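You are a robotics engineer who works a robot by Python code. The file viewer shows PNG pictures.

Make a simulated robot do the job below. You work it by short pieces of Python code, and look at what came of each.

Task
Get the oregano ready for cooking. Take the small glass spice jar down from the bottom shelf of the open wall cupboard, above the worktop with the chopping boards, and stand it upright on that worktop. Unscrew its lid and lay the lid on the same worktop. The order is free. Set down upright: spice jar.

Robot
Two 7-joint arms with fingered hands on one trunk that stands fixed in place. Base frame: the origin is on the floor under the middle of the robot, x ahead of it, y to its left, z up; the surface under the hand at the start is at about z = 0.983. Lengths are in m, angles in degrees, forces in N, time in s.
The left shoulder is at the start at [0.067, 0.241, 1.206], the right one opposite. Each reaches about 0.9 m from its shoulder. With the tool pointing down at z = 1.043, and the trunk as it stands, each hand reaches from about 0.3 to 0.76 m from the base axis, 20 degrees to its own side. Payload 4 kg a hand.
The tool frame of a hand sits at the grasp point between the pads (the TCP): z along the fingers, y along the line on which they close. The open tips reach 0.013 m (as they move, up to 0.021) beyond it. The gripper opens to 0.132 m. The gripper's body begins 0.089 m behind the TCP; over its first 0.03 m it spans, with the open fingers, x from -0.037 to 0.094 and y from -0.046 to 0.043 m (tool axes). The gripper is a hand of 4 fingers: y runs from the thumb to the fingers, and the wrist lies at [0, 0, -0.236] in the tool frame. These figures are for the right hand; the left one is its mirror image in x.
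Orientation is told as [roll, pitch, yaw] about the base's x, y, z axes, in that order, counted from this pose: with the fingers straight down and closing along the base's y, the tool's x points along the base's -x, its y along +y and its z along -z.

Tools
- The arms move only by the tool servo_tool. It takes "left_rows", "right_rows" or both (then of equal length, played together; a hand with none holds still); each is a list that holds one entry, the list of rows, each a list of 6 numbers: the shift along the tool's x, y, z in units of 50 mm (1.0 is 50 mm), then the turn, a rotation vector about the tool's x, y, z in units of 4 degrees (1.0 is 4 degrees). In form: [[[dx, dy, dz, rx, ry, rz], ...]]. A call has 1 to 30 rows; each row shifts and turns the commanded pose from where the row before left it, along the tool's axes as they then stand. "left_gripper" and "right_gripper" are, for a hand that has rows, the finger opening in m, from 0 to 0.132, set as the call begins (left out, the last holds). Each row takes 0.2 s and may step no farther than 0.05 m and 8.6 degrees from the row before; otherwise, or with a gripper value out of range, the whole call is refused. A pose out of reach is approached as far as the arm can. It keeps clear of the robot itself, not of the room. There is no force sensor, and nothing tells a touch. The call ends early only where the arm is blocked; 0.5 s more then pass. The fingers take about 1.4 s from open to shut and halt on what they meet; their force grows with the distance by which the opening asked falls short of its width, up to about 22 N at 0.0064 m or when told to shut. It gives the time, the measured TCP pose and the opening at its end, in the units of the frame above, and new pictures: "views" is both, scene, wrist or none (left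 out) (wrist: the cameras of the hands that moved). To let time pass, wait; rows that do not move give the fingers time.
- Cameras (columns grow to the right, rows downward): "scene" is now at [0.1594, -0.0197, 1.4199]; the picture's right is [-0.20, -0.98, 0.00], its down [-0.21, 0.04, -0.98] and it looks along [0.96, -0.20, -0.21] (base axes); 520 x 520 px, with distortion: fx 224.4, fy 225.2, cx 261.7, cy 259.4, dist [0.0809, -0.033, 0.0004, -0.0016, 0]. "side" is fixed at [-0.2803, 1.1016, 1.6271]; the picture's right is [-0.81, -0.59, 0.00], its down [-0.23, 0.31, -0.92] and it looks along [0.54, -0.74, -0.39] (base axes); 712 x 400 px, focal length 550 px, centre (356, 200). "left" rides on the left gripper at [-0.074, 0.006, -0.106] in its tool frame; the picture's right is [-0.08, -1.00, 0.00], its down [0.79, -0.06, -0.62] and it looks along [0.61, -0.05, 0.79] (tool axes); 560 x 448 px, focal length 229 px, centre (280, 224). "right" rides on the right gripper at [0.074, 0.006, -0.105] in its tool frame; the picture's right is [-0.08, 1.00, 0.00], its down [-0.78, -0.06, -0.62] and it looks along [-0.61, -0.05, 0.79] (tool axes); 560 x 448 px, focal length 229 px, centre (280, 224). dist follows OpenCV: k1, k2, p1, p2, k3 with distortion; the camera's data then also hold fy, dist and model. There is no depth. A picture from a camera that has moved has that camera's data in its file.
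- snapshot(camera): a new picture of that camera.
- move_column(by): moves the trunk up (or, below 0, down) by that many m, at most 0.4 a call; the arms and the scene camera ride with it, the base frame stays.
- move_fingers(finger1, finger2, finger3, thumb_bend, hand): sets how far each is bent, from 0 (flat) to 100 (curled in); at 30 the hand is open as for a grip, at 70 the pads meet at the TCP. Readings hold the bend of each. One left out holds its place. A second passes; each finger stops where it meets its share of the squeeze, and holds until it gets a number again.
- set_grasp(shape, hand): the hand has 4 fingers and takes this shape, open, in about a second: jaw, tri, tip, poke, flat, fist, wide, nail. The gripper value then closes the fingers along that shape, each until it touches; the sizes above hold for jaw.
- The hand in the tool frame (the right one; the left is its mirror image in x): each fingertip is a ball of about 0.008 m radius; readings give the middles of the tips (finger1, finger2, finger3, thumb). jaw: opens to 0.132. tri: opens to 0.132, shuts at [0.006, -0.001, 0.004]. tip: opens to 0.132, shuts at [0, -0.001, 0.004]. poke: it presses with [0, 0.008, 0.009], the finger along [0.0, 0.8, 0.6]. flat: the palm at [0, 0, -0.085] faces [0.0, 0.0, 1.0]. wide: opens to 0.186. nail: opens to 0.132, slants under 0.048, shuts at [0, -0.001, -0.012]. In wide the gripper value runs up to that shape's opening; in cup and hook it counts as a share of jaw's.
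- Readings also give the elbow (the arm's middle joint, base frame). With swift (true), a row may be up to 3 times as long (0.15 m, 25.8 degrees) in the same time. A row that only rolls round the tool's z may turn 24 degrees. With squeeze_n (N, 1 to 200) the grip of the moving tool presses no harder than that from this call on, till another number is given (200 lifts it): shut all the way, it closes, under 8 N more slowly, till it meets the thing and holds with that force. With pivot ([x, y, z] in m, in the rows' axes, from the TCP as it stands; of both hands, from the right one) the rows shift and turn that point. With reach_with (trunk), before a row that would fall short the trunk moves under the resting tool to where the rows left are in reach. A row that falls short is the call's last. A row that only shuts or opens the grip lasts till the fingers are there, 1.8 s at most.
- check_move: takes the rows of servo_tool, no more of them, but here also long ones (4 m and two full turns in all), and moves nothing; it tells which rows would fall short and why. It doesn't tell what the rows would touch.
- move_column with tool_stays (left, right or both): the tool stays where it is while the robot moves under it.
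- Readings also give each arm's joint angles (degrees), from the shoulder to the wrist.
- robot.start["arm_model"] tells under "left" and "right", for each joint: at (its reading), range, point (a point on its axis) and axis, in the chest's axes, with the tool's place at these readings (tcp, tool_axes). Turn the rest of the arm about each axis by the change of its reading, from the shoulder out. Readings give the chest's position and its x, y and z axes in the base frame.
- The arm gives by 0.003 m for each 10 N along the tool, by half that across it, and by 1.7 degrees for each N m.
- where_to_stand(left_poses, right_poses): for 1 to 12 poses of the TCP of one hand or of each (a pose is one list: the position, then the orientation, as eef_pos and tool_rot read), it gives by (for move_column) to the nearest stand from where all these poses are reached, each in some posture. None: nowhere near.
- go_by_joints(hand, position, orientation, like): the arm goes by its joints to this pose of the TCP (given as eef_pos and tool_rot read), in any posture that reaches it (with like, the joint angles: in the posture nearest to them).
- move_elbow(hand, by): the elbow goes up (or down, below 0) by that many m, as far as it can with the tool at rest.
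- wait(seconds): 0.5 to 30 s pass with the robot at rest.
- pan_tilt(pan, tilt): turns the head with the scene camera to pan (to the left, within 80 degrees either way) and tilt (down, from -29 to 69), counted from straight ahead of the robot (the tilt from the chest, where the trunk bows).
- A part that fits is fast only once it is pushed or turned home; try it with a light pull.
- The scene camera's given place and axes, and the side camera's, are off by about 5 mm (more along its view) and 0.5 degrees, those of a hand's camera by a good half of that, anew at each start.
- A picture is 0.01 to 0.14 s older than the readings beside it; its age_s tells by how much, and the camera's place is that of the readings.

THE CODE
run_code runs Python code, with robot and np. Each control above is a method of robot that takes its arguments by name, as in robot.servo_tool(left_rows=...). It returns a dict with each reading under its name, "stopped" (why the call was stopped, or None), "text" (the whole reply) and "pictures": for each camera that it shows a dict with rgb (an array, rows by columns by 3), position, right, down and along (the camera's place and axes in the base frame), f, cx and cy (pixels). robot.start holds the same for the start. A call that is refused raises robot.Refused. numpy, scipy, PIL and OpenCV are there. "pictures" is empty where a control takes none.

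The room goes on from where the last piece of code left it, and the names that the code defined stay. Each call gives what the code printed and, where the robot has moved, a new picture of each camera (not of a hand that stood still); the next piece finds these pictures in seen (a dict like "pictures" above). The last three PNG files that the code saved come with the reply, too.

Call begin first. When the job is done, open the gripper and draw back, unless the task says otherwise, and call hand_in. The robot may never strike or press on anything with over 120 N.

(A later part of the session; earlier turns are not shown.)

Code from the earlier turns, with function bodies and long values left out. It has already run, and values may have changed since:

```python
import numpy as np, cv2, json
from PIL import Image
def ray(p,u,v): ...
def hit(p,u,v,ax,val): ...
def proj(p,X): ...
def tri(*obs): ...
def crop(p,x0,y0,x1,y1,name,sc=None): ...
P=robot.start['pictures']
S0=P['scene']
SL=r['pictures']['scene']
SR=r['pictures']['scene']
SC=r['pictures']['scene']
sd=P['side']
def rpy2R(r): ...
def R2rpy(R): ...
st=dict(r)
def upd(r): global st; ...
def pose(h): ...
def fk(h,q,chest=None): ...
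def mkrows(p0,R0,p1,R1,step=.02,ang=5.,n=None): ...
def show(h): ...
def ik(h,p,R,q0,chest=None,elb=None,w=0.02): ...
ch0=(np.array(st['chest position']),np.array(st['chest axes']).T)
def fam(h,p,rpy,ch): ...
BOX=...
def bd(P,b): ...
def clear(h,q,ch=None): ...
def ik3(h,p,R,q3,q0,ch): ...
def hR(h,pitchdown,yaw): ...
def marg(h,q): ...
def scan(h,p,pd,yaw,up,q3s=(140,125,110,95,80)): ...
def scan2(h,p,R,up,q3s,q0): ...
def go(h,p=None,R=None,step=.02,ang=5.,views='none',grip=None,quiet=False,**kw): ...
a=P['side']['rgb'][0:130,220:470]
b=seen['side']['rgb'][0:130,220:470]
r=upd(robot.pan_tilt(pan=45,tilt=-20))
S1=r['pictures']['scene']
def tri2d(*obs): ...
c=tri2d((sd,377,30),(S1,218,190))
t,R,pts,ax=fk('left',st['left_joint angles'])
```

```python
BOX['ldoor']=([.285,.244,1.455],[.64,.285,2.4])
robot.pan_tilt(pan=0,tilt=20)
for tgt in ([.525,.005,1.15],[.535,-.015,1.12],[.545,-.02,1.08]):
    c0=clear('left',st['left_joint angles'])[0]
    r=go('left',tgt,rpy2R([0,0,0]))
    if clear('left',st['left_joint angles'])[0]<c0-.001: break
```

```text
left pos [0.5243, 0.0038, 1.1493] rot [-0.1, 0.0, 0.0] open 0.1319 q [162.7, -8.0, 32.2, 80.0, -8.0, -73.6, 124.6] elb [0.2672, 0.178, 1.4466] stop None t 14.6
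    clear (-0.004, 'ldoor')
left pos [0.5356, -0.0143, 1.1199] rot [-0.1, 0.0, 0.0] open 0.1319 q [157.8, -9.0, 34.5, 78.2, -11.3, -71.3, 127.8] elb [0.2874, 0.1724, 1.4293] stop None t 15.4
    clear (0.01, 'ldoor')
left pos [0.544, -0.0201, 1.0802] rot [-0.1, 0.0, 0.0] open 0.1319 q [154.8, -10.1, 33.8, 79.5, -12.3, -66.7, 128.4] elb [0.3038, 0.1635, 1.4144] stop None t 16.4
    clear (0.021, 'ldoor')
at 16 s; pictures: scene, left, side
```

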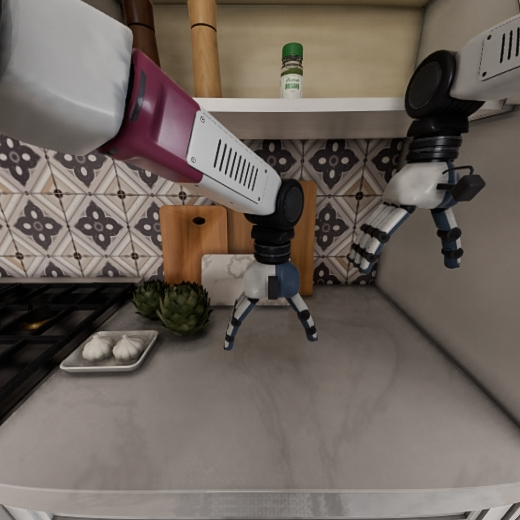

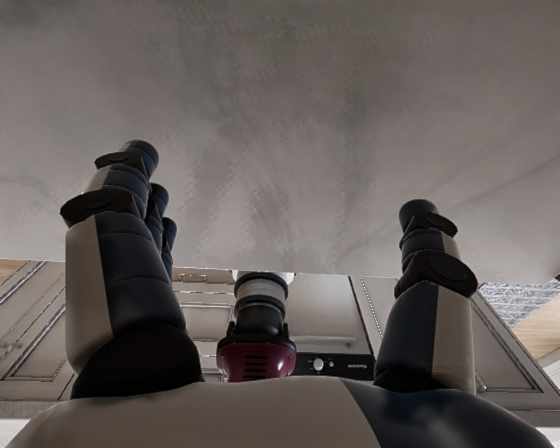

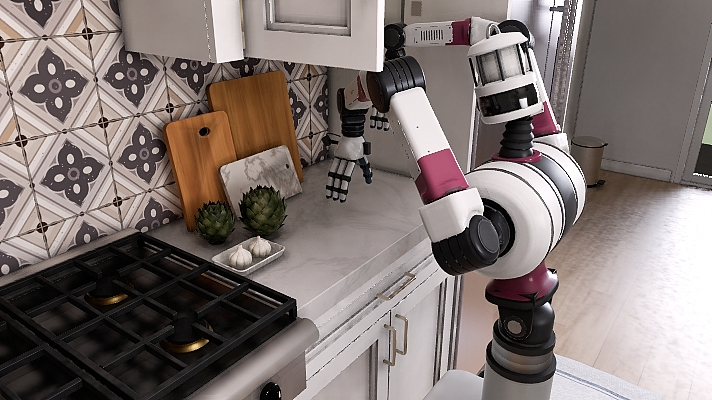

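```python
def chest(): return (np.array(st['chest position']),np.array(st['chest axes']).T)
ch5=chest()
def scan3(h,p,R,ch,q3s,q0):
    print(h,p,R2rpy(R).round(0))
    for q3 in q3s:
        q,e=ik3(h,np.array(p),R,q3,q0,ch);q=(q+180)%360-180;q0=q
        print('    ',q.round(0),round(e,3),'elb',fk(h,q,ch)[2][3],'marg',marg(h,q),clear(h,q,ch))
for p in ([.545,-.02,1.08],[.58,-.03,1.06]):
    scan3('left',p,rpy2R([0,0,0]),ch5,(35,42,50,60,70,80,90),st['left_joint angles'])
for p in ([.45,.28,1.10],[.5,.2,1.08],[.42,.33,1.08]):
  for ch in (ch5,ch0):
    scan3('left',p,rpy2R([0,0,0]),ch,(70,80,90,100),[110,10,80,90,-70,-90,150])
```

```text
left [0.545, -0.02, 1.08] [0. 0. 0.]
     [154. -10.  35.  79. -14. -67. 130.] 0.0 elb [0.307 0.168 1.412] marg (13, 2) (0.022, 'ldoor')
     [150.  -5.  42.  79. -23. -69. 136.] 0.0 elb [0.324 0.191 1.403] marg (18, 2) (0.018, 'ldoor')
     [146.  -1.  50.  79. -33. -72. 142.] 0.0 elb [0.342 0.215 1.388] marg (22, 2) (0.018, 'ldoor')
     [139.   4.  60.  79. -44. -77. 149.] 0.0 elb [0.365 0.238 1.364] marg (23, 7) (0.024, 'ldoor')
     [133.   7.  70.  79. -54. -83. 154.] 0.0 elb [0.384 0.254 1.335] marg (18, 7) (0.048, 'ldoor')
     [126.   9.  80.  79. -63. -90. 158.] 0.0 elb [0.401 0.264 1.303] marg (14, 7) (0.077, 'ldoor')
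     [119.   9.  90.  79. -71. -97. 161.] 0.0 elb [0.415 0.267 1.27 ] marg (11, 7) (0.104, 'shelf')
left [0.58, -0.03, 1.06] [0. 0. 0.]
     [146. -11.  35.  70. -17. -70. 129.] 0.0 elb [0.337 0.158 1.38 ] marg (12, 2) (0.053, 'ldoor')
     [143.  -7.  42.  69. -26. -71. 135.] 0.0 elb [0.351 0.178 1.371] marg (16, 2) (0.054, 'ldoor')
     [139.  -4.  50.  69. -36. -75. 140.] 0.0 elb [0.366 0.197 1.357] marg (19, 2) (0.053, 'ldoor')
     [134.   0.  60.  69. -47. -79. 146.] 0.0 elb [0.383 0.217 1.335] marg (23, 2) (0.057, 'ldoor')
     [128.   3.  70.  69. -57. -85. 150.] 0.0 elb [0.399 0.231 1.309] marg (22, 7) (0.075, 'ldoor')
     [122.   5.  80.  69. -66. -91. 153.] 0.0 elb [0.412 0.24  1.281] marg (19, 7) (0.1, 'ldoor')
     [116.   5.  90.  69. -75. -97. 155.] 0.0 elb [0.422 0.243 1.25 ] marg (17, 7) (0.112, 'shelf')
left [0.45, 0.28, 1.1] [0. 0. 0.]
     [143.  58.  70. 116. -63. -97. 145.] 0.0 elb [0.247 0.52  1.286] marg (18, 6) (0.074, 'ldoor')
     [ 135.   60.   80.  116.  -65. -101.  147.] 0.0 elb [0.258 0.523 1.264] marg (14, 6) (0.074, 'ldoor')
     [ 126.   60.   90.  116.  -67. -105.  149.] 0.0 elb [0.268 0.524 1.244] marg (10, 6) (0.074, 'ldoor')
     [ 118.   60.  100.  116.  -69. -109.  150.] 0.0 elb [0.279 0.523 1.223] marg (6, 6) (0.074, 'ldoor')
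left [0.45, 0.28, 1.1] [0. 0. 0.]
     [129.  59.  70. 115. -70. -92. 144.] 0.0 elb [0.24  0.518 1.315] marg (23, 6) (0.074, 'ldoor')
     [121.  60.  80. 115. -72. -96. 145.] 0.0 elb [0.248 0.522 1.292] marg (19, 6) (0.074, 'ldoor')
     [ 113.   60.   90.  115.  -75. -101.  147.] 0.0 elb [0.255 0.523 1.27 ] marg (14, 6) (0.074, 'ldoor')
     [ 104.   60.  100.  115.  -77. -105.  148.] 0.0 elb [0.262 0.522 1.249] marg (10, 6) (0.074, 'ldoor')
left [0.5, 0.2, 1.08] [0. 0. 0.]
     [137.  43.  70. 107. -63. -89. 149.] 0.0 elb [0.312 0.457 1.308] marg (23, 7) (0.094, 'ldoor')
     [129.  45.  80. 107. -67. -95. 151.] 0.0 elb [0.325 0.463 1.279] marg (20, 6) (0.099, 'ldoor')
     [ 121.   45.   90.  107.  -71. -100.  154.] 0.0 elb [0.336 0.465 1.251] marg (15, 6) (0.099, 'ldoor')
     [ 113.   45.  100.  107.  -74. -106.  155.] 0.0 elb [0.347 0.463 1.223] marg (9, 6) (0.099, 'ldoor')
left [0.5, 0.2, 1.08] [0. 0. 0.]
     [123.  43.  70. 106. -69. -85. 148.] 0.0 elb [0.308 0.454 1.331] marg (24, 7) (0.087, 'ldoor')
     [116.  44.  80. 106. -74. -91. 150.] 0.0 elb [0.316 0.459 1.301] marg (22, 7) (0.097, 'ldoor')
     [108.  45.  90. 106. -78. -97. 151.] 0.0 elb [0.324 0.461 1.272] marg (18, 6) (0.099, 'ldoor')
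     [ 100.   44.  100.  106.  -81. -103.  153.] 0.0 elb [0.331 0.459 1.242] marg (12, 6) (0.099, 'ldoor')
left [0.42, 0.33, 1.08] [0. 0. 0.]
     [ 143.   70.   70.  121.  -67. -100.  141.] 0.0 elb [0.205 0.554 1.247] marg (15, 6) (0.099, 'ldoor')
     [ 134.   70.   80.  121.  -68. -103.  143.] 0.0 elb [0.212 0.556 1.232] marg (12, 6) (0.099, 'ldoor')
     [ 126.   71.   90.  121.  -69. -106.  144.] 0.0 elb [0.219 0.556 1.217] marg (9, 6) (0.099, 'ldoor')
     [ 117.   70.  100.  121.  -70. -109.  145.] 0.0 elb [0.227 0.556 1.202] marg (6, 6) (0.099, 'ldoor')
left [0.42, 0.33, 1.08] [0. 0. 0.]
     [128.  70.  70. 121. -74. -95. 140.] 0.0 elb [0.195 0.552 1.281] marg (20, 6) (0.099, 'ldoor')
     [120.  70.  80. 121. -75. -98. 141.] 0.0 elb [0.199 0.554 1.265] marg (17, 6) (0.099, 'ldoor')
     [ 111.   71.   90.  121.  -77. -101.  142.] 0.0 elb [0.204 0.554 1.249] marg (14, 6) (0.099, 'ldoor')
     [ 102.   70.  100.  121.  -78. -104.  142.] 0.0 elb [0.209 0.554 1.234] marg (11, 6) (0.099, 'ldoor')
at 16 s; pictures: none, as the robot has not moved
```

```python
go('left',[.58,-.03,1.065],rpy2R([0,0,0]))
upd(robot.move_elbow(hand='left',by=-.09));show('left');print(clear('left',st['left_joint angles']))
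if st['left_elbow'][2]<1.32:
    go('left',[.52,.1,1.065],rpy2R([0,0,0]))
    go('left',[.46,.24,1.065],rpy2R([0,0,0]))
    upd(robot.move_column(by=.05));show('left');show('right');print(st['chest position'],st['chest axes'],clear('left',st['left_joint angles']),clear('right',st['right_joint angles']))
```

```text
left pos [0.581, -0.0285, 1.0653] rot [0.5, -0.1, 0.0] open 0.1319 q [148.0, -13.2, 31.5, 69.2, -12.8, -69.8, 126.6] elb [0.3316, 0.1443, 1.3837] stop None t 17.4
    clear (0.054, 'ldoor')
left pos [0.5804, -0.0286, 1.0647] rot [0.5, -0.2, 0.1] open 0.132 q [125.4, 3.8, 74.5, 69.2, -61.2, -88.0, 151.3] elb [0.4038, 0.236, 1.2965] stop None t 18.9
(0.084, 'ldoor')
left pos [0.5191, 0.1015, 1.0655] rot [-0.3, 0.0, 0.0] open 0.132 q [131.7, 28.7, 73.5, 99.5, -62.5, -85.4, 155.7] elb [0.3674, 0.3778, 1.3121] stop None t 21.1
    clear (0.088, 'ldoor')
left pos [0.4608, 0.2367, 1.0661] rot [0.1, 0.2, -0.1] open 0.132 q [138.2, 52.8, 69.8, 116.8, -64.6, -90.4, 149.9] elb [0.2799, 0.4971, 1.2858] stop None t 23.2
    clear (0.109, 'ldoor')
left pos [0.4632, 0.2385, 1.1142] rot [0.0, 0.1, -0.2] open 0.132 q [163.7, 21.2, 17.4, 111.8, -30.3, -57.5, 117.6] elb [0.2056, 0.3573, 1.4974] stop None t 24.4
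right pos [0.5598, -0.242, 1.2688] rot [-0.1, 0.0, 0.0] open 0.1319 q [157.2, 10.7, 16.7, 70.1, -16.8, -86.6, -78.4] elb [0.246, -0.2941, 1.4971] stop None t 24.4
[0.0488, -0.0002, 1.2069] [[0.9977, 0.0001, -0.0682], [-0.0001, 1.0, -0.0002], [0.0682, 0.0002, 0.9977]] (-0.017, 'ldoor') (0.019, 'rdoor')
at 24 s; pictures: scene, right, left, side
```

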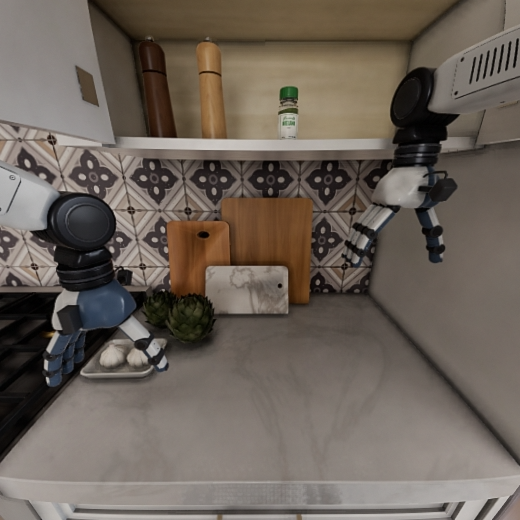

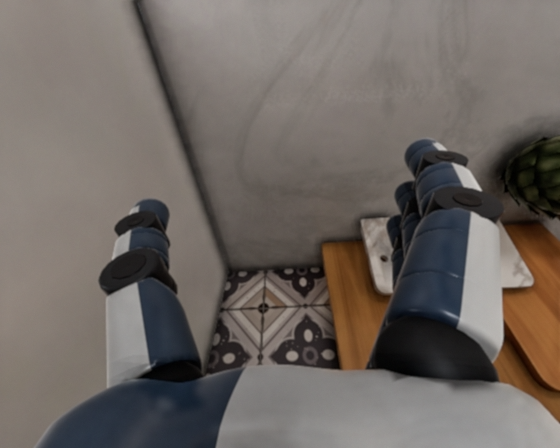

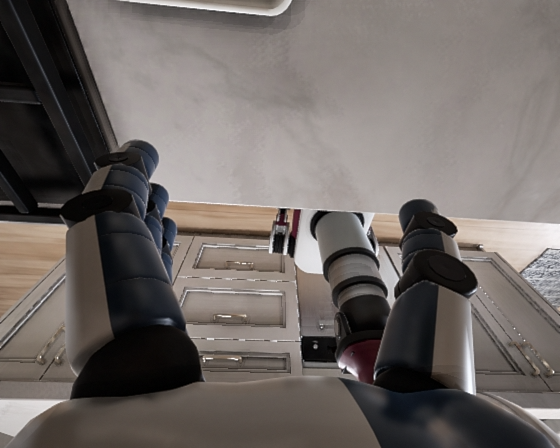

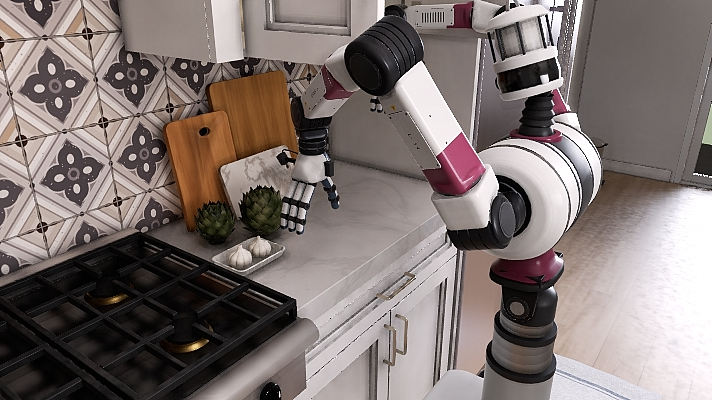

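```python
a=P['side']['rgb'][0:130,220:470];b=seen['side']['rgb'][0:130,220:470]
Image.fromarray(np.vstack([a,b])).resize((1250,1300),Image.LANCZOS).save('a.png')
scan3('left',st['left_eef_pos'],rpy2R([0,0,0]),chest(),(17,22,28,35,45,60,70),st['left_joint angles'])
```

```text
left [0.4632, 0.2385, 1.1142] [0. 0. 0.]
     [164.  21.  17. 112. -30. -57. 117.] 0.0 elb [0.207 0.354 1.5  ] marg (6, 1) (-0.018, 'ldoor')
     [162.  26.  22. 112. -36. -60. 123.] 0.0 elb [0.213 0.381 1.486] marg (8, 1) (-0.004, 'ldoor')
     [159.  31.  28. 112. -43. -65. 129.] 0.0 elb [0.22  0.408 1.466] marg (11, 1) (0.013, 'ldoor')
     [155.  37.  35. 112. -49. -69. 134.] 0.0 elb [0.229 0.433 1.443] marg (15, 1) (0.027, 'ldoor')
     [148.  43.  45. 112. -56. -76. 139.] 0.0 elb [0.241 0.458 1.41 ] marg (22, 1) (0.042, 'ldoor')
     [138.  49.  60. 112. -63. -85. 145.] 0.0 elb [0.258 0.481 1.365] marg (27, 7) (0.056, 'ldoor')
     [130.  51.  70. 112. -66. -90. 147.] 0.0 elb [0.268 0.489 1.337] marg (25, 6) (0.059, 'ldoor')
at 24 s; pictures: a.png
```

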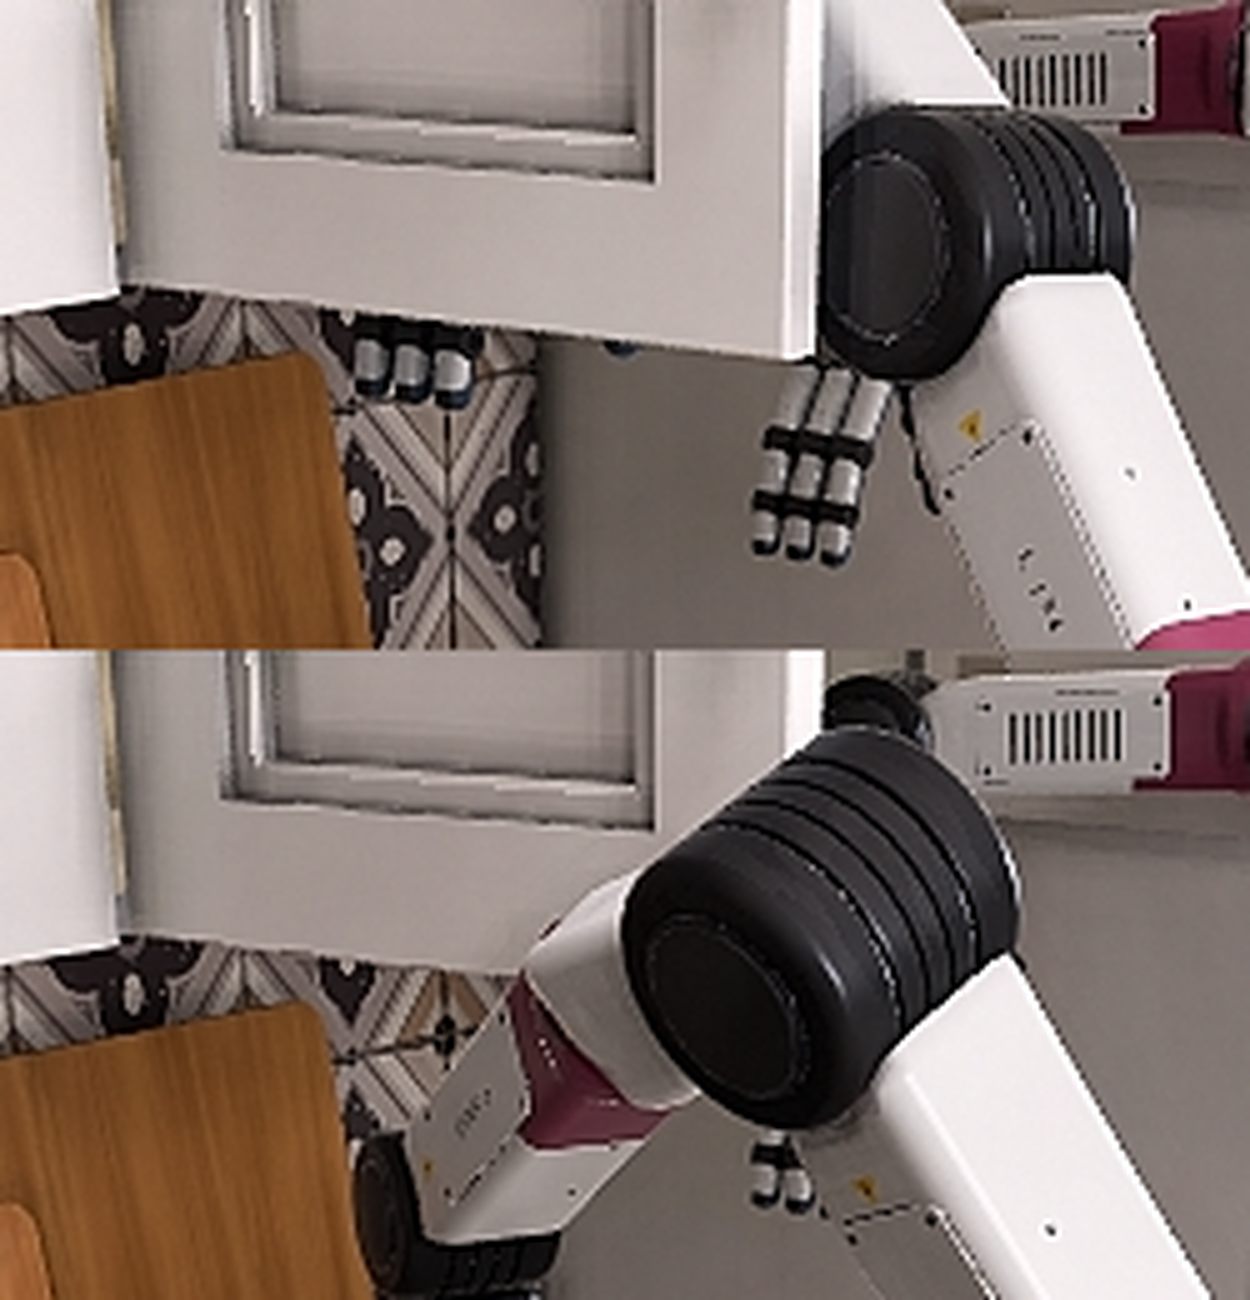

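```python
upd(robot.move_elbow(hand='left',by=-.17));show('left');print(clear('left',st['left_joint angles']))
ch=chest()
scan3('right',[.56,-.02,1.53],hR('right',10,0),ch,(110,90,80,70,60,50),[131,8,110,84,47,95,-24])
scan3('right',[.585,-.055,1.53],hR('right',10,0),ch,(110,90,80,70,60,50),[131,8,110,84,47,95,-24])
scan3('right',[.585,-.055,1.53],hR('right',12,10),ch,(110,90,80,70,60,50),[131,8,110,84,47,95,-24])
scan3('right',[.59,-.02,1.25],hR('right',12,0),ch,(125,110,90,70,50,35),[100,18,110,118,27,97,-15])
scan3('right',[.59,-.0,1.022],hR('right',12,0),ch,(125,110,90,70,50,35),[36,26,125,126,-10,61,-40])
scan3('right',[.59,-.0,1.022],hR('right',12,15),ch,(125,110,90,70,50,35),[36,26,125,126,-10,61,-40])
```

```text
left pos [0.461, 0.2371, 1.1165] rot [-0.1, -0.1, -0.3] open 0.132 q [126.4, 51.5, 73.9, 111.9, -67.9, -91.9, 147.7] elb [0.2726, 0.4896, 1.331] stop None t 26.2
(0.057, 'ldoor')
right [0.56, -0.02, 1.53] [  0.  80. 180.]
     [132.  15. 110.  93.  51.  97. -22.] 0.0 elb [ 0.324 -0.305  1.429] marg (18, 6) (0.015, 'rdoor')
     [148.  18.  90.  93.  65.  84. -13.] 0.0 elb [ 0.263 -0.319  1.482] marg (22, 1) (0.01, 'rdoor')
     [156.  17.  80.  93.  71.  76. -10.] 0.0 elb [ 0.229 -0.315  1.504] marg (14, 1) (0.02, 'rdoor')
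     [163.  15.  70.  93.  78.  68.  -8.] 0.0 elb [ 0.194 -0.305  1.524] marg (7, 1) (0.048, 'rdoor')
     [171.  12.  60.  93.  85.  60.  -7.] 0.0 elb [ 0.157 -0.287  1.539] marg (-1, 1) (0.087, 'rdoor')
     [178.   7.  50.  93.  93.  50.  -6.] 0.0 elb [ 0.12 -0.26  1.55] marg (-8, 1) (0.132, 'rdoor')
right [0.585, -0.055, 1.53] [  0.  80. 180.]
     [130.  20. 110.  94.  50.  94. -25.] 0.0 elb [ 0.327 -0.332  1.417] marg (21, 6) (-0.009, 'rdoor')
     [145.  22.  90.  94.  63.  81. -17.] 0.0 elb [ 0.271 -0.345  1.468] marg (25, 1) (-0.017, 'rdoor')
     [153.  22.  80.  94.  69.  74. -14.] 0.0 elb [ 0.24  -0.342  1.49 ] marg (17, 1) (-0.007, 'rdoor')
     [160.  20.  70.  94.  75.  67. -11.] 0.0 elb [ 0.208 -0.332  1.511] marg (10, 1) (0.022, 'rdoor')
     [168.  17.  60.  94.  81.  59.  -9.] 0.0 elb [ 0.174 -0.315  1.528] marg (2, 1) (0.057, 'rdoor')
     [174.  12.  50.  94.  88.  50.  -8.] 0.0 elb [ 0.14  -0.291  1.543] marg (-4, 1) (0.098, 'rdoor')
right [0.585, -0.055, 1.53] [   0.   78. -170.]
     [131.  25. 110.  95.  59.  84. -30.] 0.0 elb [ 0.317 -0.363  1.412] marg (31, 6) (-0.029, 'rdoor')
     [145.  28.  90.  95.  70.  71. -24.] 0.0 elb [ 0.263 -0.375  1.459] marg (25, 1) (-0.041, 'rdoor')
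     [153.  27.  80.  95.  75.  64. -22.] 0.0 elb [ 0.234 -0.372  1.481] marg (17, 1) (-0.016, 'rdoor')
     [160.  25.  70.  95.  80.  57. -20.] 0.0 elb [ 0.205 -0.363  1.501] marg (10, 1) (0.014, 'rdoor')
     [167.  22.  60.  95.  86.  50. -19.] 0.0 elb [ 0.174 -0.348  1.519] marg (3, 1) (0.047, 'rdoor')
     [174.  18.  50.  95.  93.  41. -18.] 0.0 elb [ 0.142 -0.326  1.535] marg (-4, 1) (0.084, 'rdoor')
right [0.59, -0.02, 1.25] [  0.  78. 180.]
     [ 74.  10. 125. 121.  -1. 109. -35.] 0.0 elb [ 0.396 -0.275  1.112] marg (6, 6) (0.057, 'top')
     [ 90.  18. 110. 121.  14. 107. -15.] 0.0 elb [ 0.402 -0.319  1.198] marg (8, 6) (0.026, 'side')
     [111.  21.  90. 121.  29.  99.   5.] 0.0 elb [ 0.383 -0.337  1.307] marg (16, 6) (0.016, 'side')
     [131.  18.  70. 121.  41.  86.  22.] 0.0 elb [ 0.338 -0.319  1.407] marg (23, 4) (0.021, 'rdoor')
     [153.   6.  50. 121.  49.  68.  41.] 0.0 elb [ 0.261 -0.252  1.494] marg (17, 1) (0.061, 'rdoor')
     [169. -12.  35. 121.  52.  48.  60.] 0.0 elb [ 0.175 -0.151  1.524] marg (1, 1) (0.18, 'rdoor')
right [0.59, -0.0, 1.022] [  0.  78. 180.]
     [ 33.   6. 125. 116. -36.  81. -38.] 0.0 elb [ 0.248 -0.256  0.917] marg (22, 3) (0.007, 'top')
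     [ 48.  14. 110. 116. -27.  90. -22.] 0.0 elb [ 0.311 -0.299  0.974] marg (25, 6) (-0.021, 'top')
     [ 68.  18.  90. 116. -13.  98.  -2.] 0.0 elb [ 0.37  -0.318  1.066] marg (17, 6) (0.009, 'top')
     [ 89.  14.  70. 116.   2. 100.  20.] 0.0 elb [ 0.404 -0.299  1.17 ] marg (15, 6) (0.026, 'top')
     [109.   3.  50. 116.  19.  95.  45.] 0.0 elb [ 0.403 -0.234  1.283] marg (20, 6) (0.026, 'top')
     [125. -15.  35. 116.  33.  84.  67.] 0.0 elb [ 0.36  -0.138  1.358] marg (8, 2) (0.026, 'top')
right [0.59, -0.0, 1.022] [   0.   78. -165.]
     [ 35.  18. 125. 121. -19.  69. -38.] 0.0 elb [ 0.258 -0.326  0.935] marg (22, 3) (0.003, 'top')
     [ 50.  25. 110. 121. -17.  74. -22.] 0.0 elb [ 0.306 -0.362  0.993] marg (23, 4) (-0.014, 'top')
     [ 69.  28.  90. 121. -12.  78.  -4.] 0.0 elb [ 0.354 -0.378  1.077] marg (23, 4) (-0.024, 'side')
     [ 88.  25.  70. 121.  -6.  81.  15.] 0.0 elb [ 0.387 -0.363  1.168] marg (23, 4) (-0.017, 'side')
     [107.  15.  50. 121.   1.  82.  37.] 0.0 elb [ 0.4   -0.308  1.268] marg (23, 4) (0.026, 'top')
     [121.  -0.  35. 121.   8.  81.  59.] 0.0 elb [ 0.384 -0.224  1.343] marg (23, 4) (0.026, 'top')
at 26 s; pictures: scene, side
```

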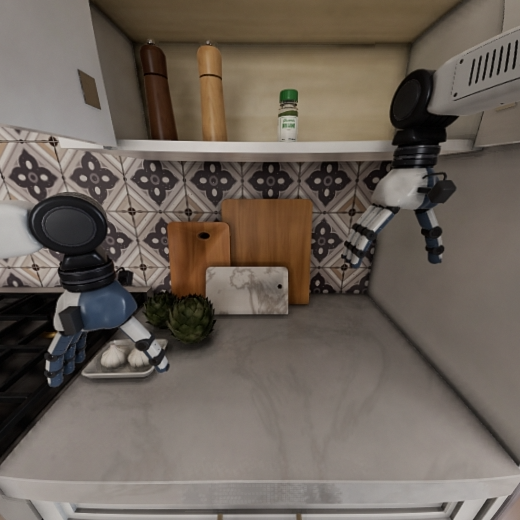

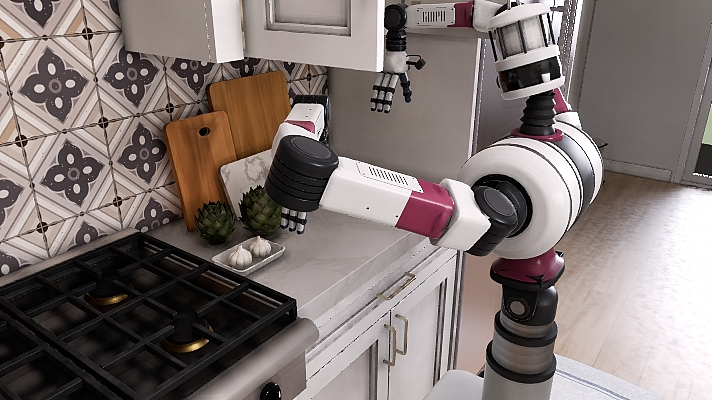

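```python
r=robot.pan_tilt(pan=-25,tilt=-15); Sa=r['pictures']['scene']
r=robot.pan_tilt(pan=-80,tilt=-15); Sb=r['pictures']['scene']
crop(Sa,0,0,520,520,'a.png',2);crop(Sb,0,0,520,520,'b.png',2)
r=upd(robot.pan_tilt(pan=0,tilt=10))
crop(robot.snapshot(camera='side')['pictures']['side'],420,0,620,200,'c.png')
```

```text
at 31 s; pictures: scene, side, a.png, b.png, c.png
```

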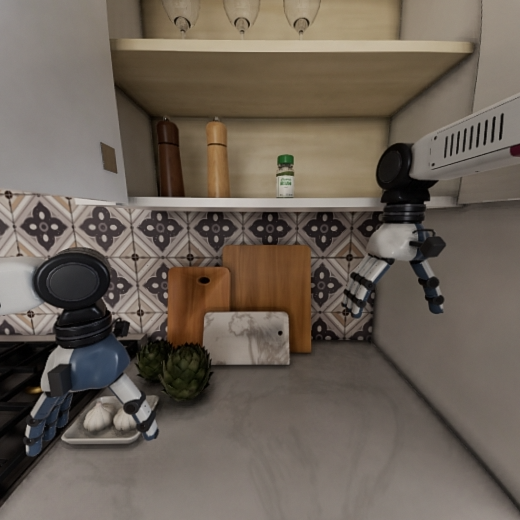

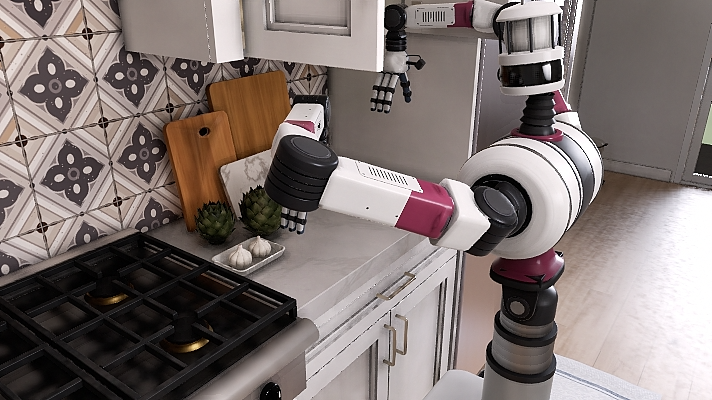

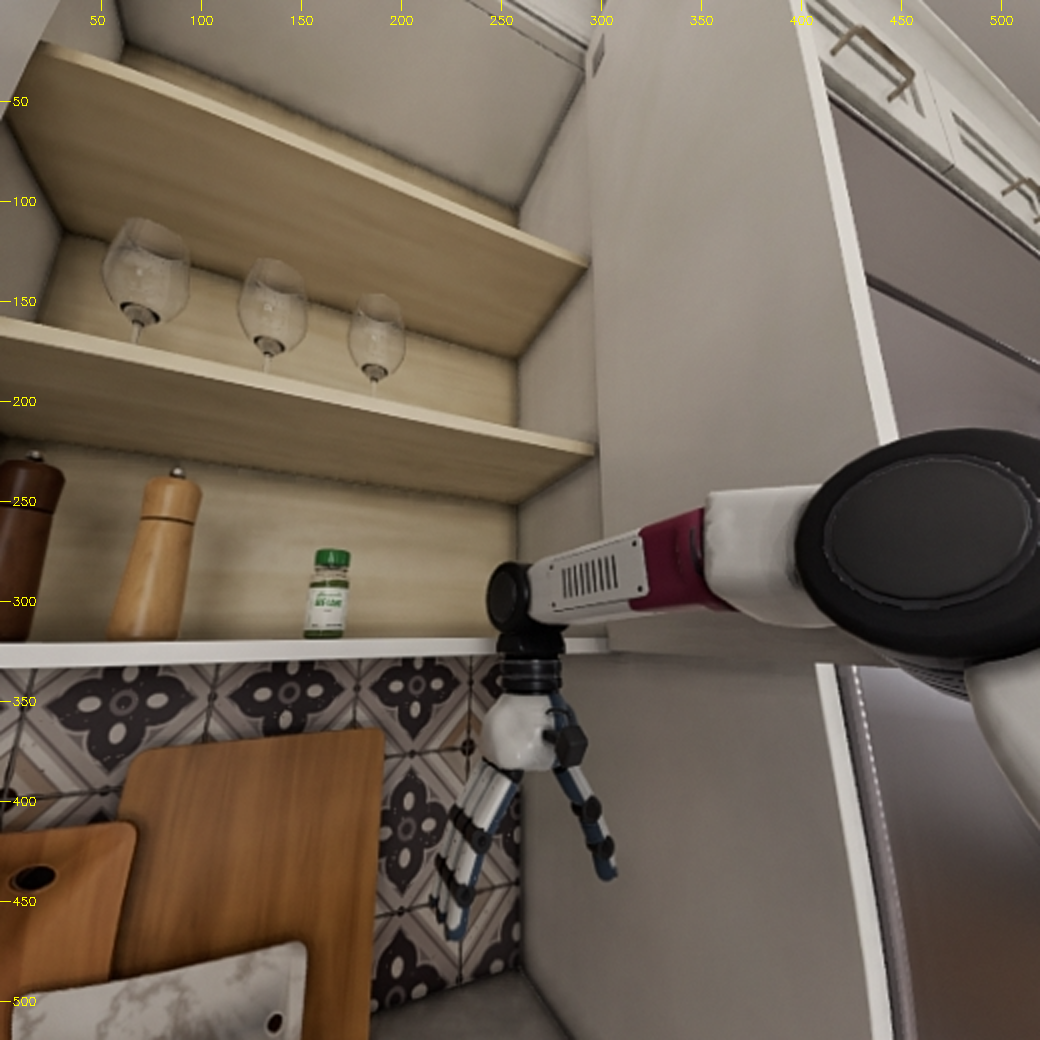

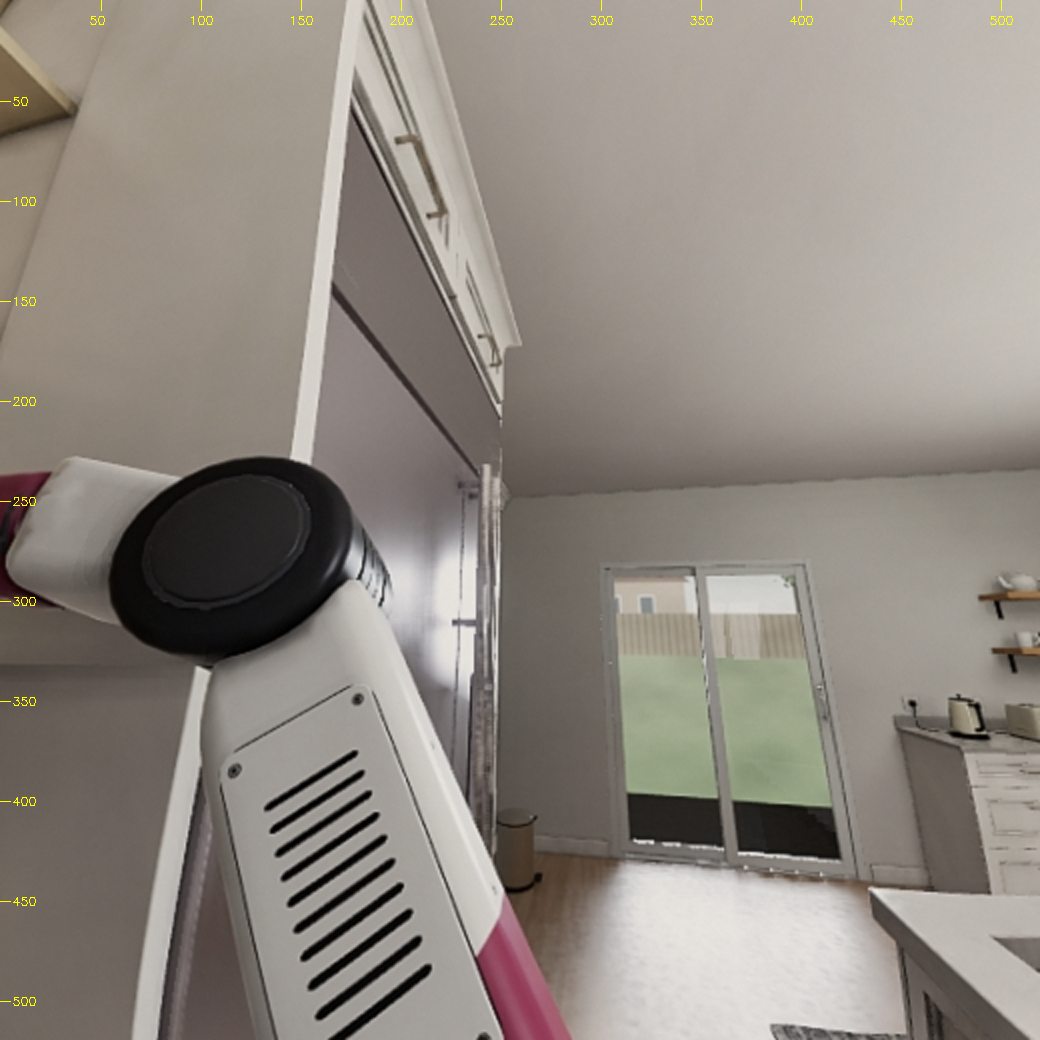

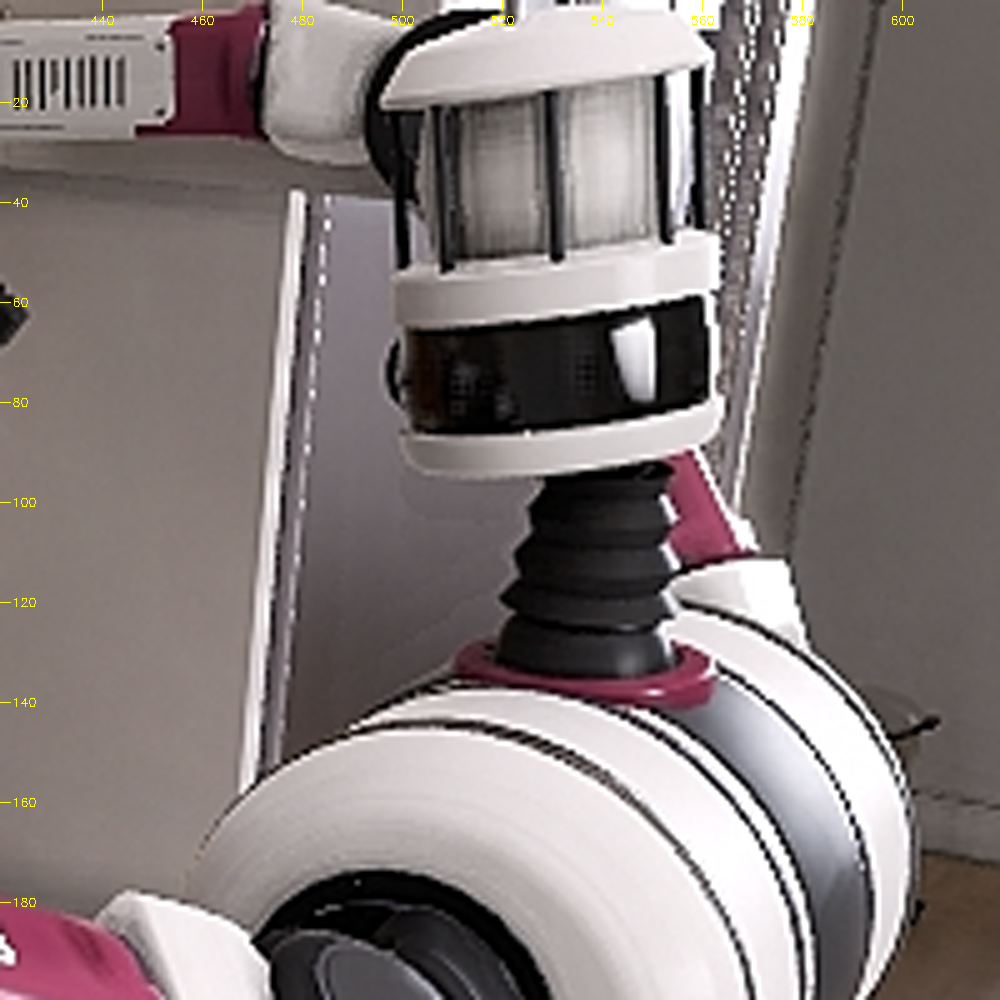

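```python
print('rdoor inner',tri2d((Sa,439,220),(Sb,145.5,227)),tri2d((sd,524,3),(Sa,439,220),(Sb,145.5,227)),tri2d((sd,524,3),(SR,321,190)))
print('panel',tri2d((Sa,408,333),(sd,477.5,40)),tri2d((Sa,417,333),(sd,480.5,40)))
print('jar',tri((Sa,166.5,275.5),(SC,283.2,230.6),(SR,27.3,237),(S0,226.4,140)))
print('mill',tri((Sa,89,234),(SC,222,202),(seen['scene'],216.5,118),(S0,144,92)))
def pathcheck(h,qa,qb,n=10,ch=None):
    for s_ in np.linspace(0,1,n+1):
        q=np.array(qa)*(1-s_)+np.array(qb)*s_;t,R,pts,_=fk(h,q,ch)
        H=np.array([[x,y,z] for x in(-.035,.035) for y in(-.085,.085) for z in(.015,-.05)]+[[(.094 if h=='right' else -.094),y,z] for y in(-.02,.03) for z in (-.089,-.125)])@R.T+t
        d={k:float(bd(H,b).min()) for k,b in BOX.items()};k=min(d,key=d.get)
        print('  ',round(s_,2),'tcp',t,'z',R[:,2].round(2),'x',R[:,0].round(2),'elb',pts[3],'wr',pts[5],clear(h,q,ch),(round(d[k],3),k))
qa=np.array(st['right_joint angles'])
qb,e=ik3('right',np.array([.575,.0,1.33]),hR('right',12,0),55,[153,6,50,121,49,68,41],chest());print(qb,e)
pathcheck('right',qa,qb)
```

```text
rdoor inner [ 0.284 -0.342] [ 0.236 -0.274] [ 0.185 -0.165]
panel [ 0.412 -0.443] [ 0.416 -0.473]
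jar (array([ 0.711, -0.055,  1.569]), [0.000540827612866398, 0.0010634687204774008, 0.000247700422791118, 0.00090714073691191])
mill (array([0.722, 0.101, 1.647]), [0.001887683053841923, 0.0014081572142164685, 0.0014913280266343038, 0.00048241707604185203])
[160.825   6.548  55.    115.494  62.149  63.63   29.006] 1.3779740587320304e-15
   0.0 tcp [ 0.559 -0.242  1.272] z [ 0. -0. -1.] x [-1.  0. -0.] elb [ 0.245 -0.297  1.499] wr [ 0.559 -0.242  1.508] (0.02, 'rdoor') (0.078, 'side')
   0.1 tcp [ 0.589 -0.163  1.265] z [ 0.16  0.2  -0.97] x [-0.98  0.15 -0.13] elb [ 0.243 -0.293  1.501] wr [ 0.551 -0.211  1.494] (0.024, 'shelf') (0.113, 'shelf')
   0.2 tcp [ 0.608 -0.087  1.274] z [ 0.29  0.39 -0.87] x [-0.93  0.34 -0.16] elb [ 0.241 -0.288  1.503] wr [ 0.539 -0.18   1.48 ] (0.029, 'rdoor') (0.088, 'shelf')
   0.3 tcp [ 0.621 -0.022  1.293] z [ 0.41  0.54 -0.73] x [-0.84  0.54 -0.07] elb [ 0.238 -0.284  1.506] wr [ 0.524 -0.15   1.466] (0.034, 'rdoor') (0.061, 'shelf')
   0.4 tcp [0.627 0.028 1.316] z [ 0.51  0.63 -0.58] x [-0.71  0.69  0.12] elb [ 0.236 -0.28   1.508] wr [ 0.506 -0.121  1.453] (0.039, 'rdoor') (0.032, 'shelf')
   0.5 tcp [0.631 0.061 1.338] z [ 0.62  0.66 -0.43] x [-0.55  0.75  0.35] elb [ 0.233 -0.276  1.51 ] wr [ 0.485 -0.094  1.44 ] (0.044, 'rdoor') (0.007, 'shelf')
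   0.6 tcp [0.632 0.076 1.354] z [ 0.72  0.61 -0.31] x [-0.36  0.72  0.59] elb [ 0.23  -0.271  1.512] wr [ 0.461 -0.069  1.428] (0.049, 'rdoor') (0.0, 'shelf')
   0.7 tcp [0.629 0.075 1.36 ] z [ 0.82  0.52 -0.23] x [-0.16  0.6   0.78] elb [ 0.227 -0.267  1.514] wr [ 0.434 -0.047  1.415] (0.054, 'rdoor') (0.002, 'shelf')
   0.8 tcp [0.62  0.061 1.356] z [ 0.91  0.37 -0.2 ] x [0.03 0.42 0.91] elb [ 0.224 -0.263  1.516] wr [ 0.406 -0.028  1.403] (0.06, 'rdoor') (0.022, 'shelf')
   0.9 tcp [0.602 0.035 1.345] z [ 0.96  0.2  -0.2 ] x [0.15 0.21 0.97] elb [ 0.22  -0.26   1.518] wr [ 0.375 -0.012  1.391] (0.065, 'rdoor') (0.06, 'shelf')
   1.0 tcp [ 0.575 -0.     1.33 ] z [ 0.98  0.   -0.21] x [0.21 0.   0.98] elb [ 0.217 -0.256  1.52 ] wr [ 0.344 -0.     1.379] (0.071, 'rdoor') (0.092, 'shelf')
at 31 s; pictures: none, as the robot has not moved
```

```python
for p,u,v in ((Sa,439,220),(Sa,448,218),(Sb,145.5,227),(Sb,155,230),(SR,320.5,190),(SR,327.5,190)):
    print(hit(p,u,v,0,.285),hit(p,u,v,0,.30))
print('bottom edge from side',hit(sd,479,38,2,1.455),hit(sd,498,39.3,2,1.455),hit(sd,430,34,2,1.455))
print('from S0',hit(S0,380,193.5,2,1.455),hit(S0,519,178.5,2,1.455))
print('Sa hinge',hit(Sa,304,325,0,.63),hit(Sa,296,130,0,.63))
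```

```text
[ 0.285 -0.343  1.586] [ 0.3   -0.375  1.599]
[ 0.285 -0.364  1.593] [ 0.3   -0.397  1.606]
[ 0.285 -0.343  1.591] [ 0.3   -0.361  1.6  ]
[ 0.285 -0.362  1.594] [ 0.3   -0.383  1.604]
[ 0.285 -0.343  1.614] [ 0.3   -0.37   1.629]
[ 0.285 -0.364  1.622] [ 0.3   -0.393  1.638]
bottom edge from side [ 0.359 -0.333  1.455] [ 0.306 -0.335  1.455] [ 0.514 -0.341  1.455]
from S0 [ 0.618 -0.381  1.455] [ 0.383 -0.379  1.455]
Sa hinge [ 0.63  -0.381  1.455] [ 0.63  -0.384  2.045]
at 31 s; pictures: none, as the robot has not moved
```

```python
BOX.pop('rdoor',None)
for i,x in enumerate(np.arange(.285,.63,.05)):
    y=-.343-(x-.285)*.11
    BOX['rdoor%d'%i]=([x,y-.03,1.455],[x+.05,y,2.4])
BOX['fridge']=([.33,-1.2,0],[1,-.425,2.4])
print(clear('right',st['right_joint angles']))
ch=chest()
scan3('right',[.53,-.12,1.2],rpy2R([0,0,0]),ch,(10,20,30,40),st['right_joint angles'])
for p in ([.585,-.02,1.53],[.65,-.04,1.52],[.711,-.055,1.515]):
    scan3('right',p,hR('right',12,-15),ch,(90,80,70,60,50,40),[131,8,110,84,47,95,-24])
scan3('right',[.575,-.03,1.4],hR('right',12,-10),ch,(80,70,60,50),[131,8,110,84,47,95,-24])
qa,e=ik3('right',np.array([.53,-.12,1.2]),rpy2R([0,0,0]),20,st['right_joint angles'],ch)
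qb,e=ik3('right',np.array([.575,-.04,1.25]),hR('right',12,0),48,[153,6,50,121,49,68,41],ch);print(qb,e)
pathcheck('right',qa,qb)
```

```text
(-0.01, 'rdoor0')
right [0.53, -0.12, 1.2] [0. 0. 0.]
     [161.  -9.  10.  85.   4. -71. -79.] 0.0 elb [ 0.227 -0.183  1.509] marg (9, 1) (0.044, 'shelf')
     [158.  -1.  20.  85.  -8. -72. -69.] 0.0 elb [ 0.239 -0.227  1.508] marg (12, 1) (0.042, 'shelf')
     [155.   7.  30.  85. -20. -74. -60.] 0.0 elb [ 0.255 -0.268  1.497] marg (15, 1) (0.005, 'rdoor0')
     [150.  13.  40.  85. -31. -77. -52.] 0.0 elb [ 0.272 -0.302  1.48 ] marg (20, 1) (-0.029, 'rdoor0')
right [0.585, -0.02, 1.53] [  0.  78. 165.]
     [145.   7.  90.  79.  61.  96. -13.] 0.0 elb [ 0.282 -0.252  1.479] marg (19, 6) (0.039, 'rdoor0')
     [152.   6.  80.  79.  70.  89. -10.] 0.0 elb [ 0.252 -0.248  1.501] marg (18, 1) (0.039, 'rdoor0')
     [159.   4.  70.  79.  79.  82.  -8.] 0.0 elb [ 0.22  -0.238  1.519] marg (11, 1) (0.054, 'rdoor0')
     [166.   1.  60.  78.  88.  74.  -7.] 0.0 elb [ 0.187 -0.222  1.532] marg (4, 1) (0.082, 'rdoor0')
     [172.  -3.  50.  78.  97.  66.  -7.] 0.0 elb [ 0.154 -0.198  1.54 ] marg (-2, 1) (0.119, 'rdoor0')
     [178.  -9.  40.  78. 109.  57. -10.] 0.0 elb [ 0.124 -0.168  1.541] marg (-8, 1) (0.132, 'shelf')
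right [0.65, -0.04, 1.52] [  0.  78. 165.]
     [139.   7.  90.  71.  55.  90. -18.] 0.0 elb [ 0.311 -0.253  1.453] marg (25, 6) (0.038, 'rdoor0')
     [145.   6.  80.  71.  63.  84. -15.] 0.0 elb [ 0.287 -0.25   1.475] marg (25, 1) (0.037, 'rdoor0')
     [151.   5.  70.  71.  72.  78. -12.] 0.0 elb [ 0.261 -0.241  1.494] marg (19, 1) (0.041, 'rdoor0')
     [157.   2.  60.  71.  81.  71. -10.] 0.0 elb [ 0.235 -0.227  1.51 ] marg (13, 1) (0.056, 'rdoor0')
     [163.  -2.  50.  71.  90.  64. -10.] 0.0 elb [ 0.208 -0.207  1.522] marg (7, 1) (0.073, 'shelf')
     [168.  -7.  40.  71. 101.  56. -10.] 0.0 elb [ 0.183 -0.181  1.528] marg (2, 1) (0.073, 'shelf')
right [0.711, -0.055, 1.515] [  0.  78. 165.]
     [134.   5.  90.  60.  51.  83. -24.] 0.0 elb [ 0.331 -0.238  1.432] marg (28, 2) (0.034, 'shelf')
     [139.   4.  80.  60.  60.  78. -21.] 0.0 elb [ 0.313 -0.236  1.451] marg (27, 2) (0.034, 'shelf')
     [144.   3.  70.  60.  68.  73. -18.] 0.0 elb [ 0.294 -0.229  1.468] marg (26, 2) (0.034, 'shelf')
     [149.   0.  60.  60.  77.  67. -16.] 0.0 elb [ 0.275 -0.218  1.483] marg (21, 1) (0.034, 'shelf')
     [154.  -3.  50.  60.  87.  62. -15.] 0.0 elb [ 0.256 -0.202  1.495] marg (16, 1) (0.034, 'shelf')
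     [158.  -7.  40.  60.  97.  55. -16.] 0.0 elb [ 0.237 -0.182  1.503] marg (12, 1) (0.034, 'shelf')
right [0.575, -0.03, 1.4] [  0.  78. 170.]
     [144.  15.  80. 106.  60.  92.   8.] 0.0 elb [ 0.29  -0.302  1.465] marg (23, 6) (-0.015, 'rdoor0')
     [153.  13.  70. 106.  67.  83.  12.] 0.0 elb [ 0.251 -0.289  1.497] marg (17, 1) (-0.004, 'rdoor0')
     [162.   9.  60. 106.  73.  73.  16.] 0.0 elb [ 0.208 -0.266  1.523] marg (8, 1) (0.034, 'rdoor0')
     [171.   2.  50. 106.  80.  61.  19.] 0.0 elb [ 0.162 -0.232  1.541] marg (-1, 1) (0.09, 'rdoor0')
[156.039   7.229  48.    126.22   48.587  67.508  43.604] 2.3991152231367313e-15
   0.0 tcp [ 0.53 -0.12  1.2 ] z [ 0. -0. -1.] x [-1. -0.  0.] elb [ 0.239 -0.227  1.508] wr [ 0.53  -0.12   1.436] (0.042, 'shelf') (0.2, 'side')
   0.1 tcp [ 0.547 -0.066  1.186] z [ 0.12  0.18 -0.98] x [-0.98  0.2  -0.08] elb [ 0.24  -0.231  1.507] wr [ 0.519 -0.108  1.416] (0.044, 'rdoor0') (0.168, 'top')
   0.2 tcp [ 0.561 -0.016  1.183] z [ 0.23  0.34 -0.91] x [-0.9   0.43 -0.07] elb [ 0.241 -0.234  1.507] wr [ 0.506 -0.097  1.398] (0.041, 'rdoor0') (0.149, 'top')
   0.3 tcp [0.573 0.024 1.188] z [ 0.35  0.47 -0.81] x [-0.78  0.63  0.03] elb [ 0.241 -0.237  1.507] wr [ 0.491 -0.086  1.381] (0.038, 'rdoor0') (0.143, 'top')
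   0.4 tcp [0.584 0.052 1.199] z [ 0.47  0.54 -0.7 ] x [-0.6   0.77  0.2 ] elb [ 0.242 -0.241  1.506] wr [ 0.474 -0.076  1.365] (0.035, 'rdoor0') (0.14, 'top')
   0.5 tcp [0.594 0.066 1.212] z [ 0.58  0.56 -0.59] x [-0.4   0.83  0.39] elb [ 0.243 -0.244  1.506] wr [ 0.456 -0.066  1.351] (0.032, 'rdoor0') (0.135, 'shelf')
   0.6 tcp [0.601 0.067 1.224] z [ 0.7   0.53 -0.48] x [-0.18  0.78  0.59] elb [ 0.243 -0.248  1.506] wr [ 0.435 -0.058  1.338] (0.029, 'rdoor0') (0.126, 'shelf')
   0.7 tcp [0.604 0.054 1.234] z [ 0.81  0.45 -0.39] x [0.01 0.65 0.76] elb [ 0.244 -0.251  1.505] wr [ 0.414 -0.051  1.326] (0.026, 'rdoor0') (0.117, 'shelf')
   0.8 tcp [0.602 0.031 1.24 ] z [ 0.89  0.32 -0.32] x [0.15 0.45 0.88] elb [ 0.244 -0.255  1.505] wr [ 0.391 -0.045  1.316] (0.023, 'rdoor0') (0.113, 'shelf')
   0.9 tcp [ 0.592 -0.001  1.245] z [ 0.95  0.17 -0.26] x [0.22 0.22 0.95] elb [ 0.244 -0.258  1.505] wr [ 0.368 -0.042  1.307] (0.02, 'rdoor0') (0.122, 'shelf')
   1.0 tcp [ 0.575 -0.04   1.25 ] z [ 0.98  0.   -0.21] x [0.21 0.   0.98] elb [ 0.244 -0.262  1.504] wr [ 0.344 -0.04   1.299] (0.017, 'rdoor0') (0.144, 'shelf')
at 31 s; pictures: none, as the robot has not moved
```

```python
def gj(h,q):
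    t,R,_,_=fk(h,q)
    r=upd(robot.go_by_joints(hand=h,position=[float(x) for x in t],orientation=[float(x) for x in R2rpy(R)],like=[float(x) for x in q]))
    show(h);print('    want',np.round(q,0),'clear',clear(h,st[h+'_joint angles']))
    return r
q1,e=ik3('right',np.array([.55,-.21,1.25]),rpy2R([0,0,0]),12,st['right_joint angles'],chest())
pathcheck('right',st['right_joint angles'],q1,3)
r=gj('right',q1);print(r['text'])
```

```text
0.0 tcp [ 0.559 -0.242  1.272] z [ 0. -0. -1.] x [-1.  0. -0.] elb [ 0.245 -0.297  1.499] wr [ 0.559 -0.242  1.508] (-0.01, 'rdoor0') (0.078, 'side')
   0.33 tcp [ 0.556 -0.23   1.265] z [ 0. -0. -1.] x [-1. -0. -0.] elb [ 0.243 -0.286  1.503] wr [ 0.556 -0.23   1.501] (-0.002, 'rdoor0') (0.09, 'side')
   0.67 tcp [ 0.553 -0.22   1.257] z [ 0. -0. -1.] x [-1. -0. -0.] elb [ 0.24  -0.275  1.506] wr [ 0.553 -0.219  1.494] (0.008, 'rdoor0') (0.1, 'side')
   1.0 tcp [ 0.55 -0.21  1.25] z [ 0. -0. -1.] x [-1. -0.  0.] elb [ 0.237 -0.263  1.509] wr [ 0.55  -0.21   1.486] (0.019, 'rdoor0') (0.11, 'side')
right pos [0.5503, -0.2098, 1.2498] rot [-0.1, -0.2, 0.0] open 0.1319 q [159.2, 5.6, 13.4, 75.6, -10.9, -81.4, -78.3] elb [0.2373, -0.2655, 1.5062] stop None t 32.2
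    want [159.   5.  12.  76.  -9. -81. -79.] clear (0.016, 'rdoor0')
time: 32.2
left_eef_pos: [0.4615, 0.2373, 1.1162]
left_tool_rot: [-0.1, 0.0, -0.3]
left_opening: 0.132
left_shape: jaw
left_bend: [30.0, 30.0, 30.0, 30.0]
left_fingertips: [[-0.0223, 0.0745, 0.0051], [-0.0004, 0.074, 0.0049], [0.0232, 0.0739, 0.0047], [0.0, -0.0754, 0.0046]]
left_joint angles: [127.0, 51.5, 74.0, 111.9, -67.5, -92.2, 147.8]
left_elbow: [0.272, 0.4902, 1.326]
right_eef_pos: [0.5503, -0.2098, 1.2498]
right_tool_rot: [-0.1, -0.2, 0.0]
right_opening: 0.1319
right_shape: jaw
right_bend: [30.0, 30.0, 30.0, 30.0]
right_fingertips: [[0.0229, 0.0739, 0.005], [-0.0002, 0.0736, 0.0049], [-0.0237, 0.074, 0.0046], [0.0006, -0.0747, 0.0041]]
right_joint angles: [159.2, 5.6, 13.4, 75.6, -10.9, -81.4, -78.3]
right_elbow: [0.2373, -0.2655, 1.5062]
trunk travel left (down, up): [-0.219, 0.132]
chest position: [0.0464, -0.0001, 1.2072]
chest axes: [[0.9977, 0.0, -0.0684], [0.0, 1.0, -0.0003], [0.0684, 0.0003, 0.9977]]
head pan, tilt: [-0.1, 9.9]
at 32 s; pictures: scene, right, side
```

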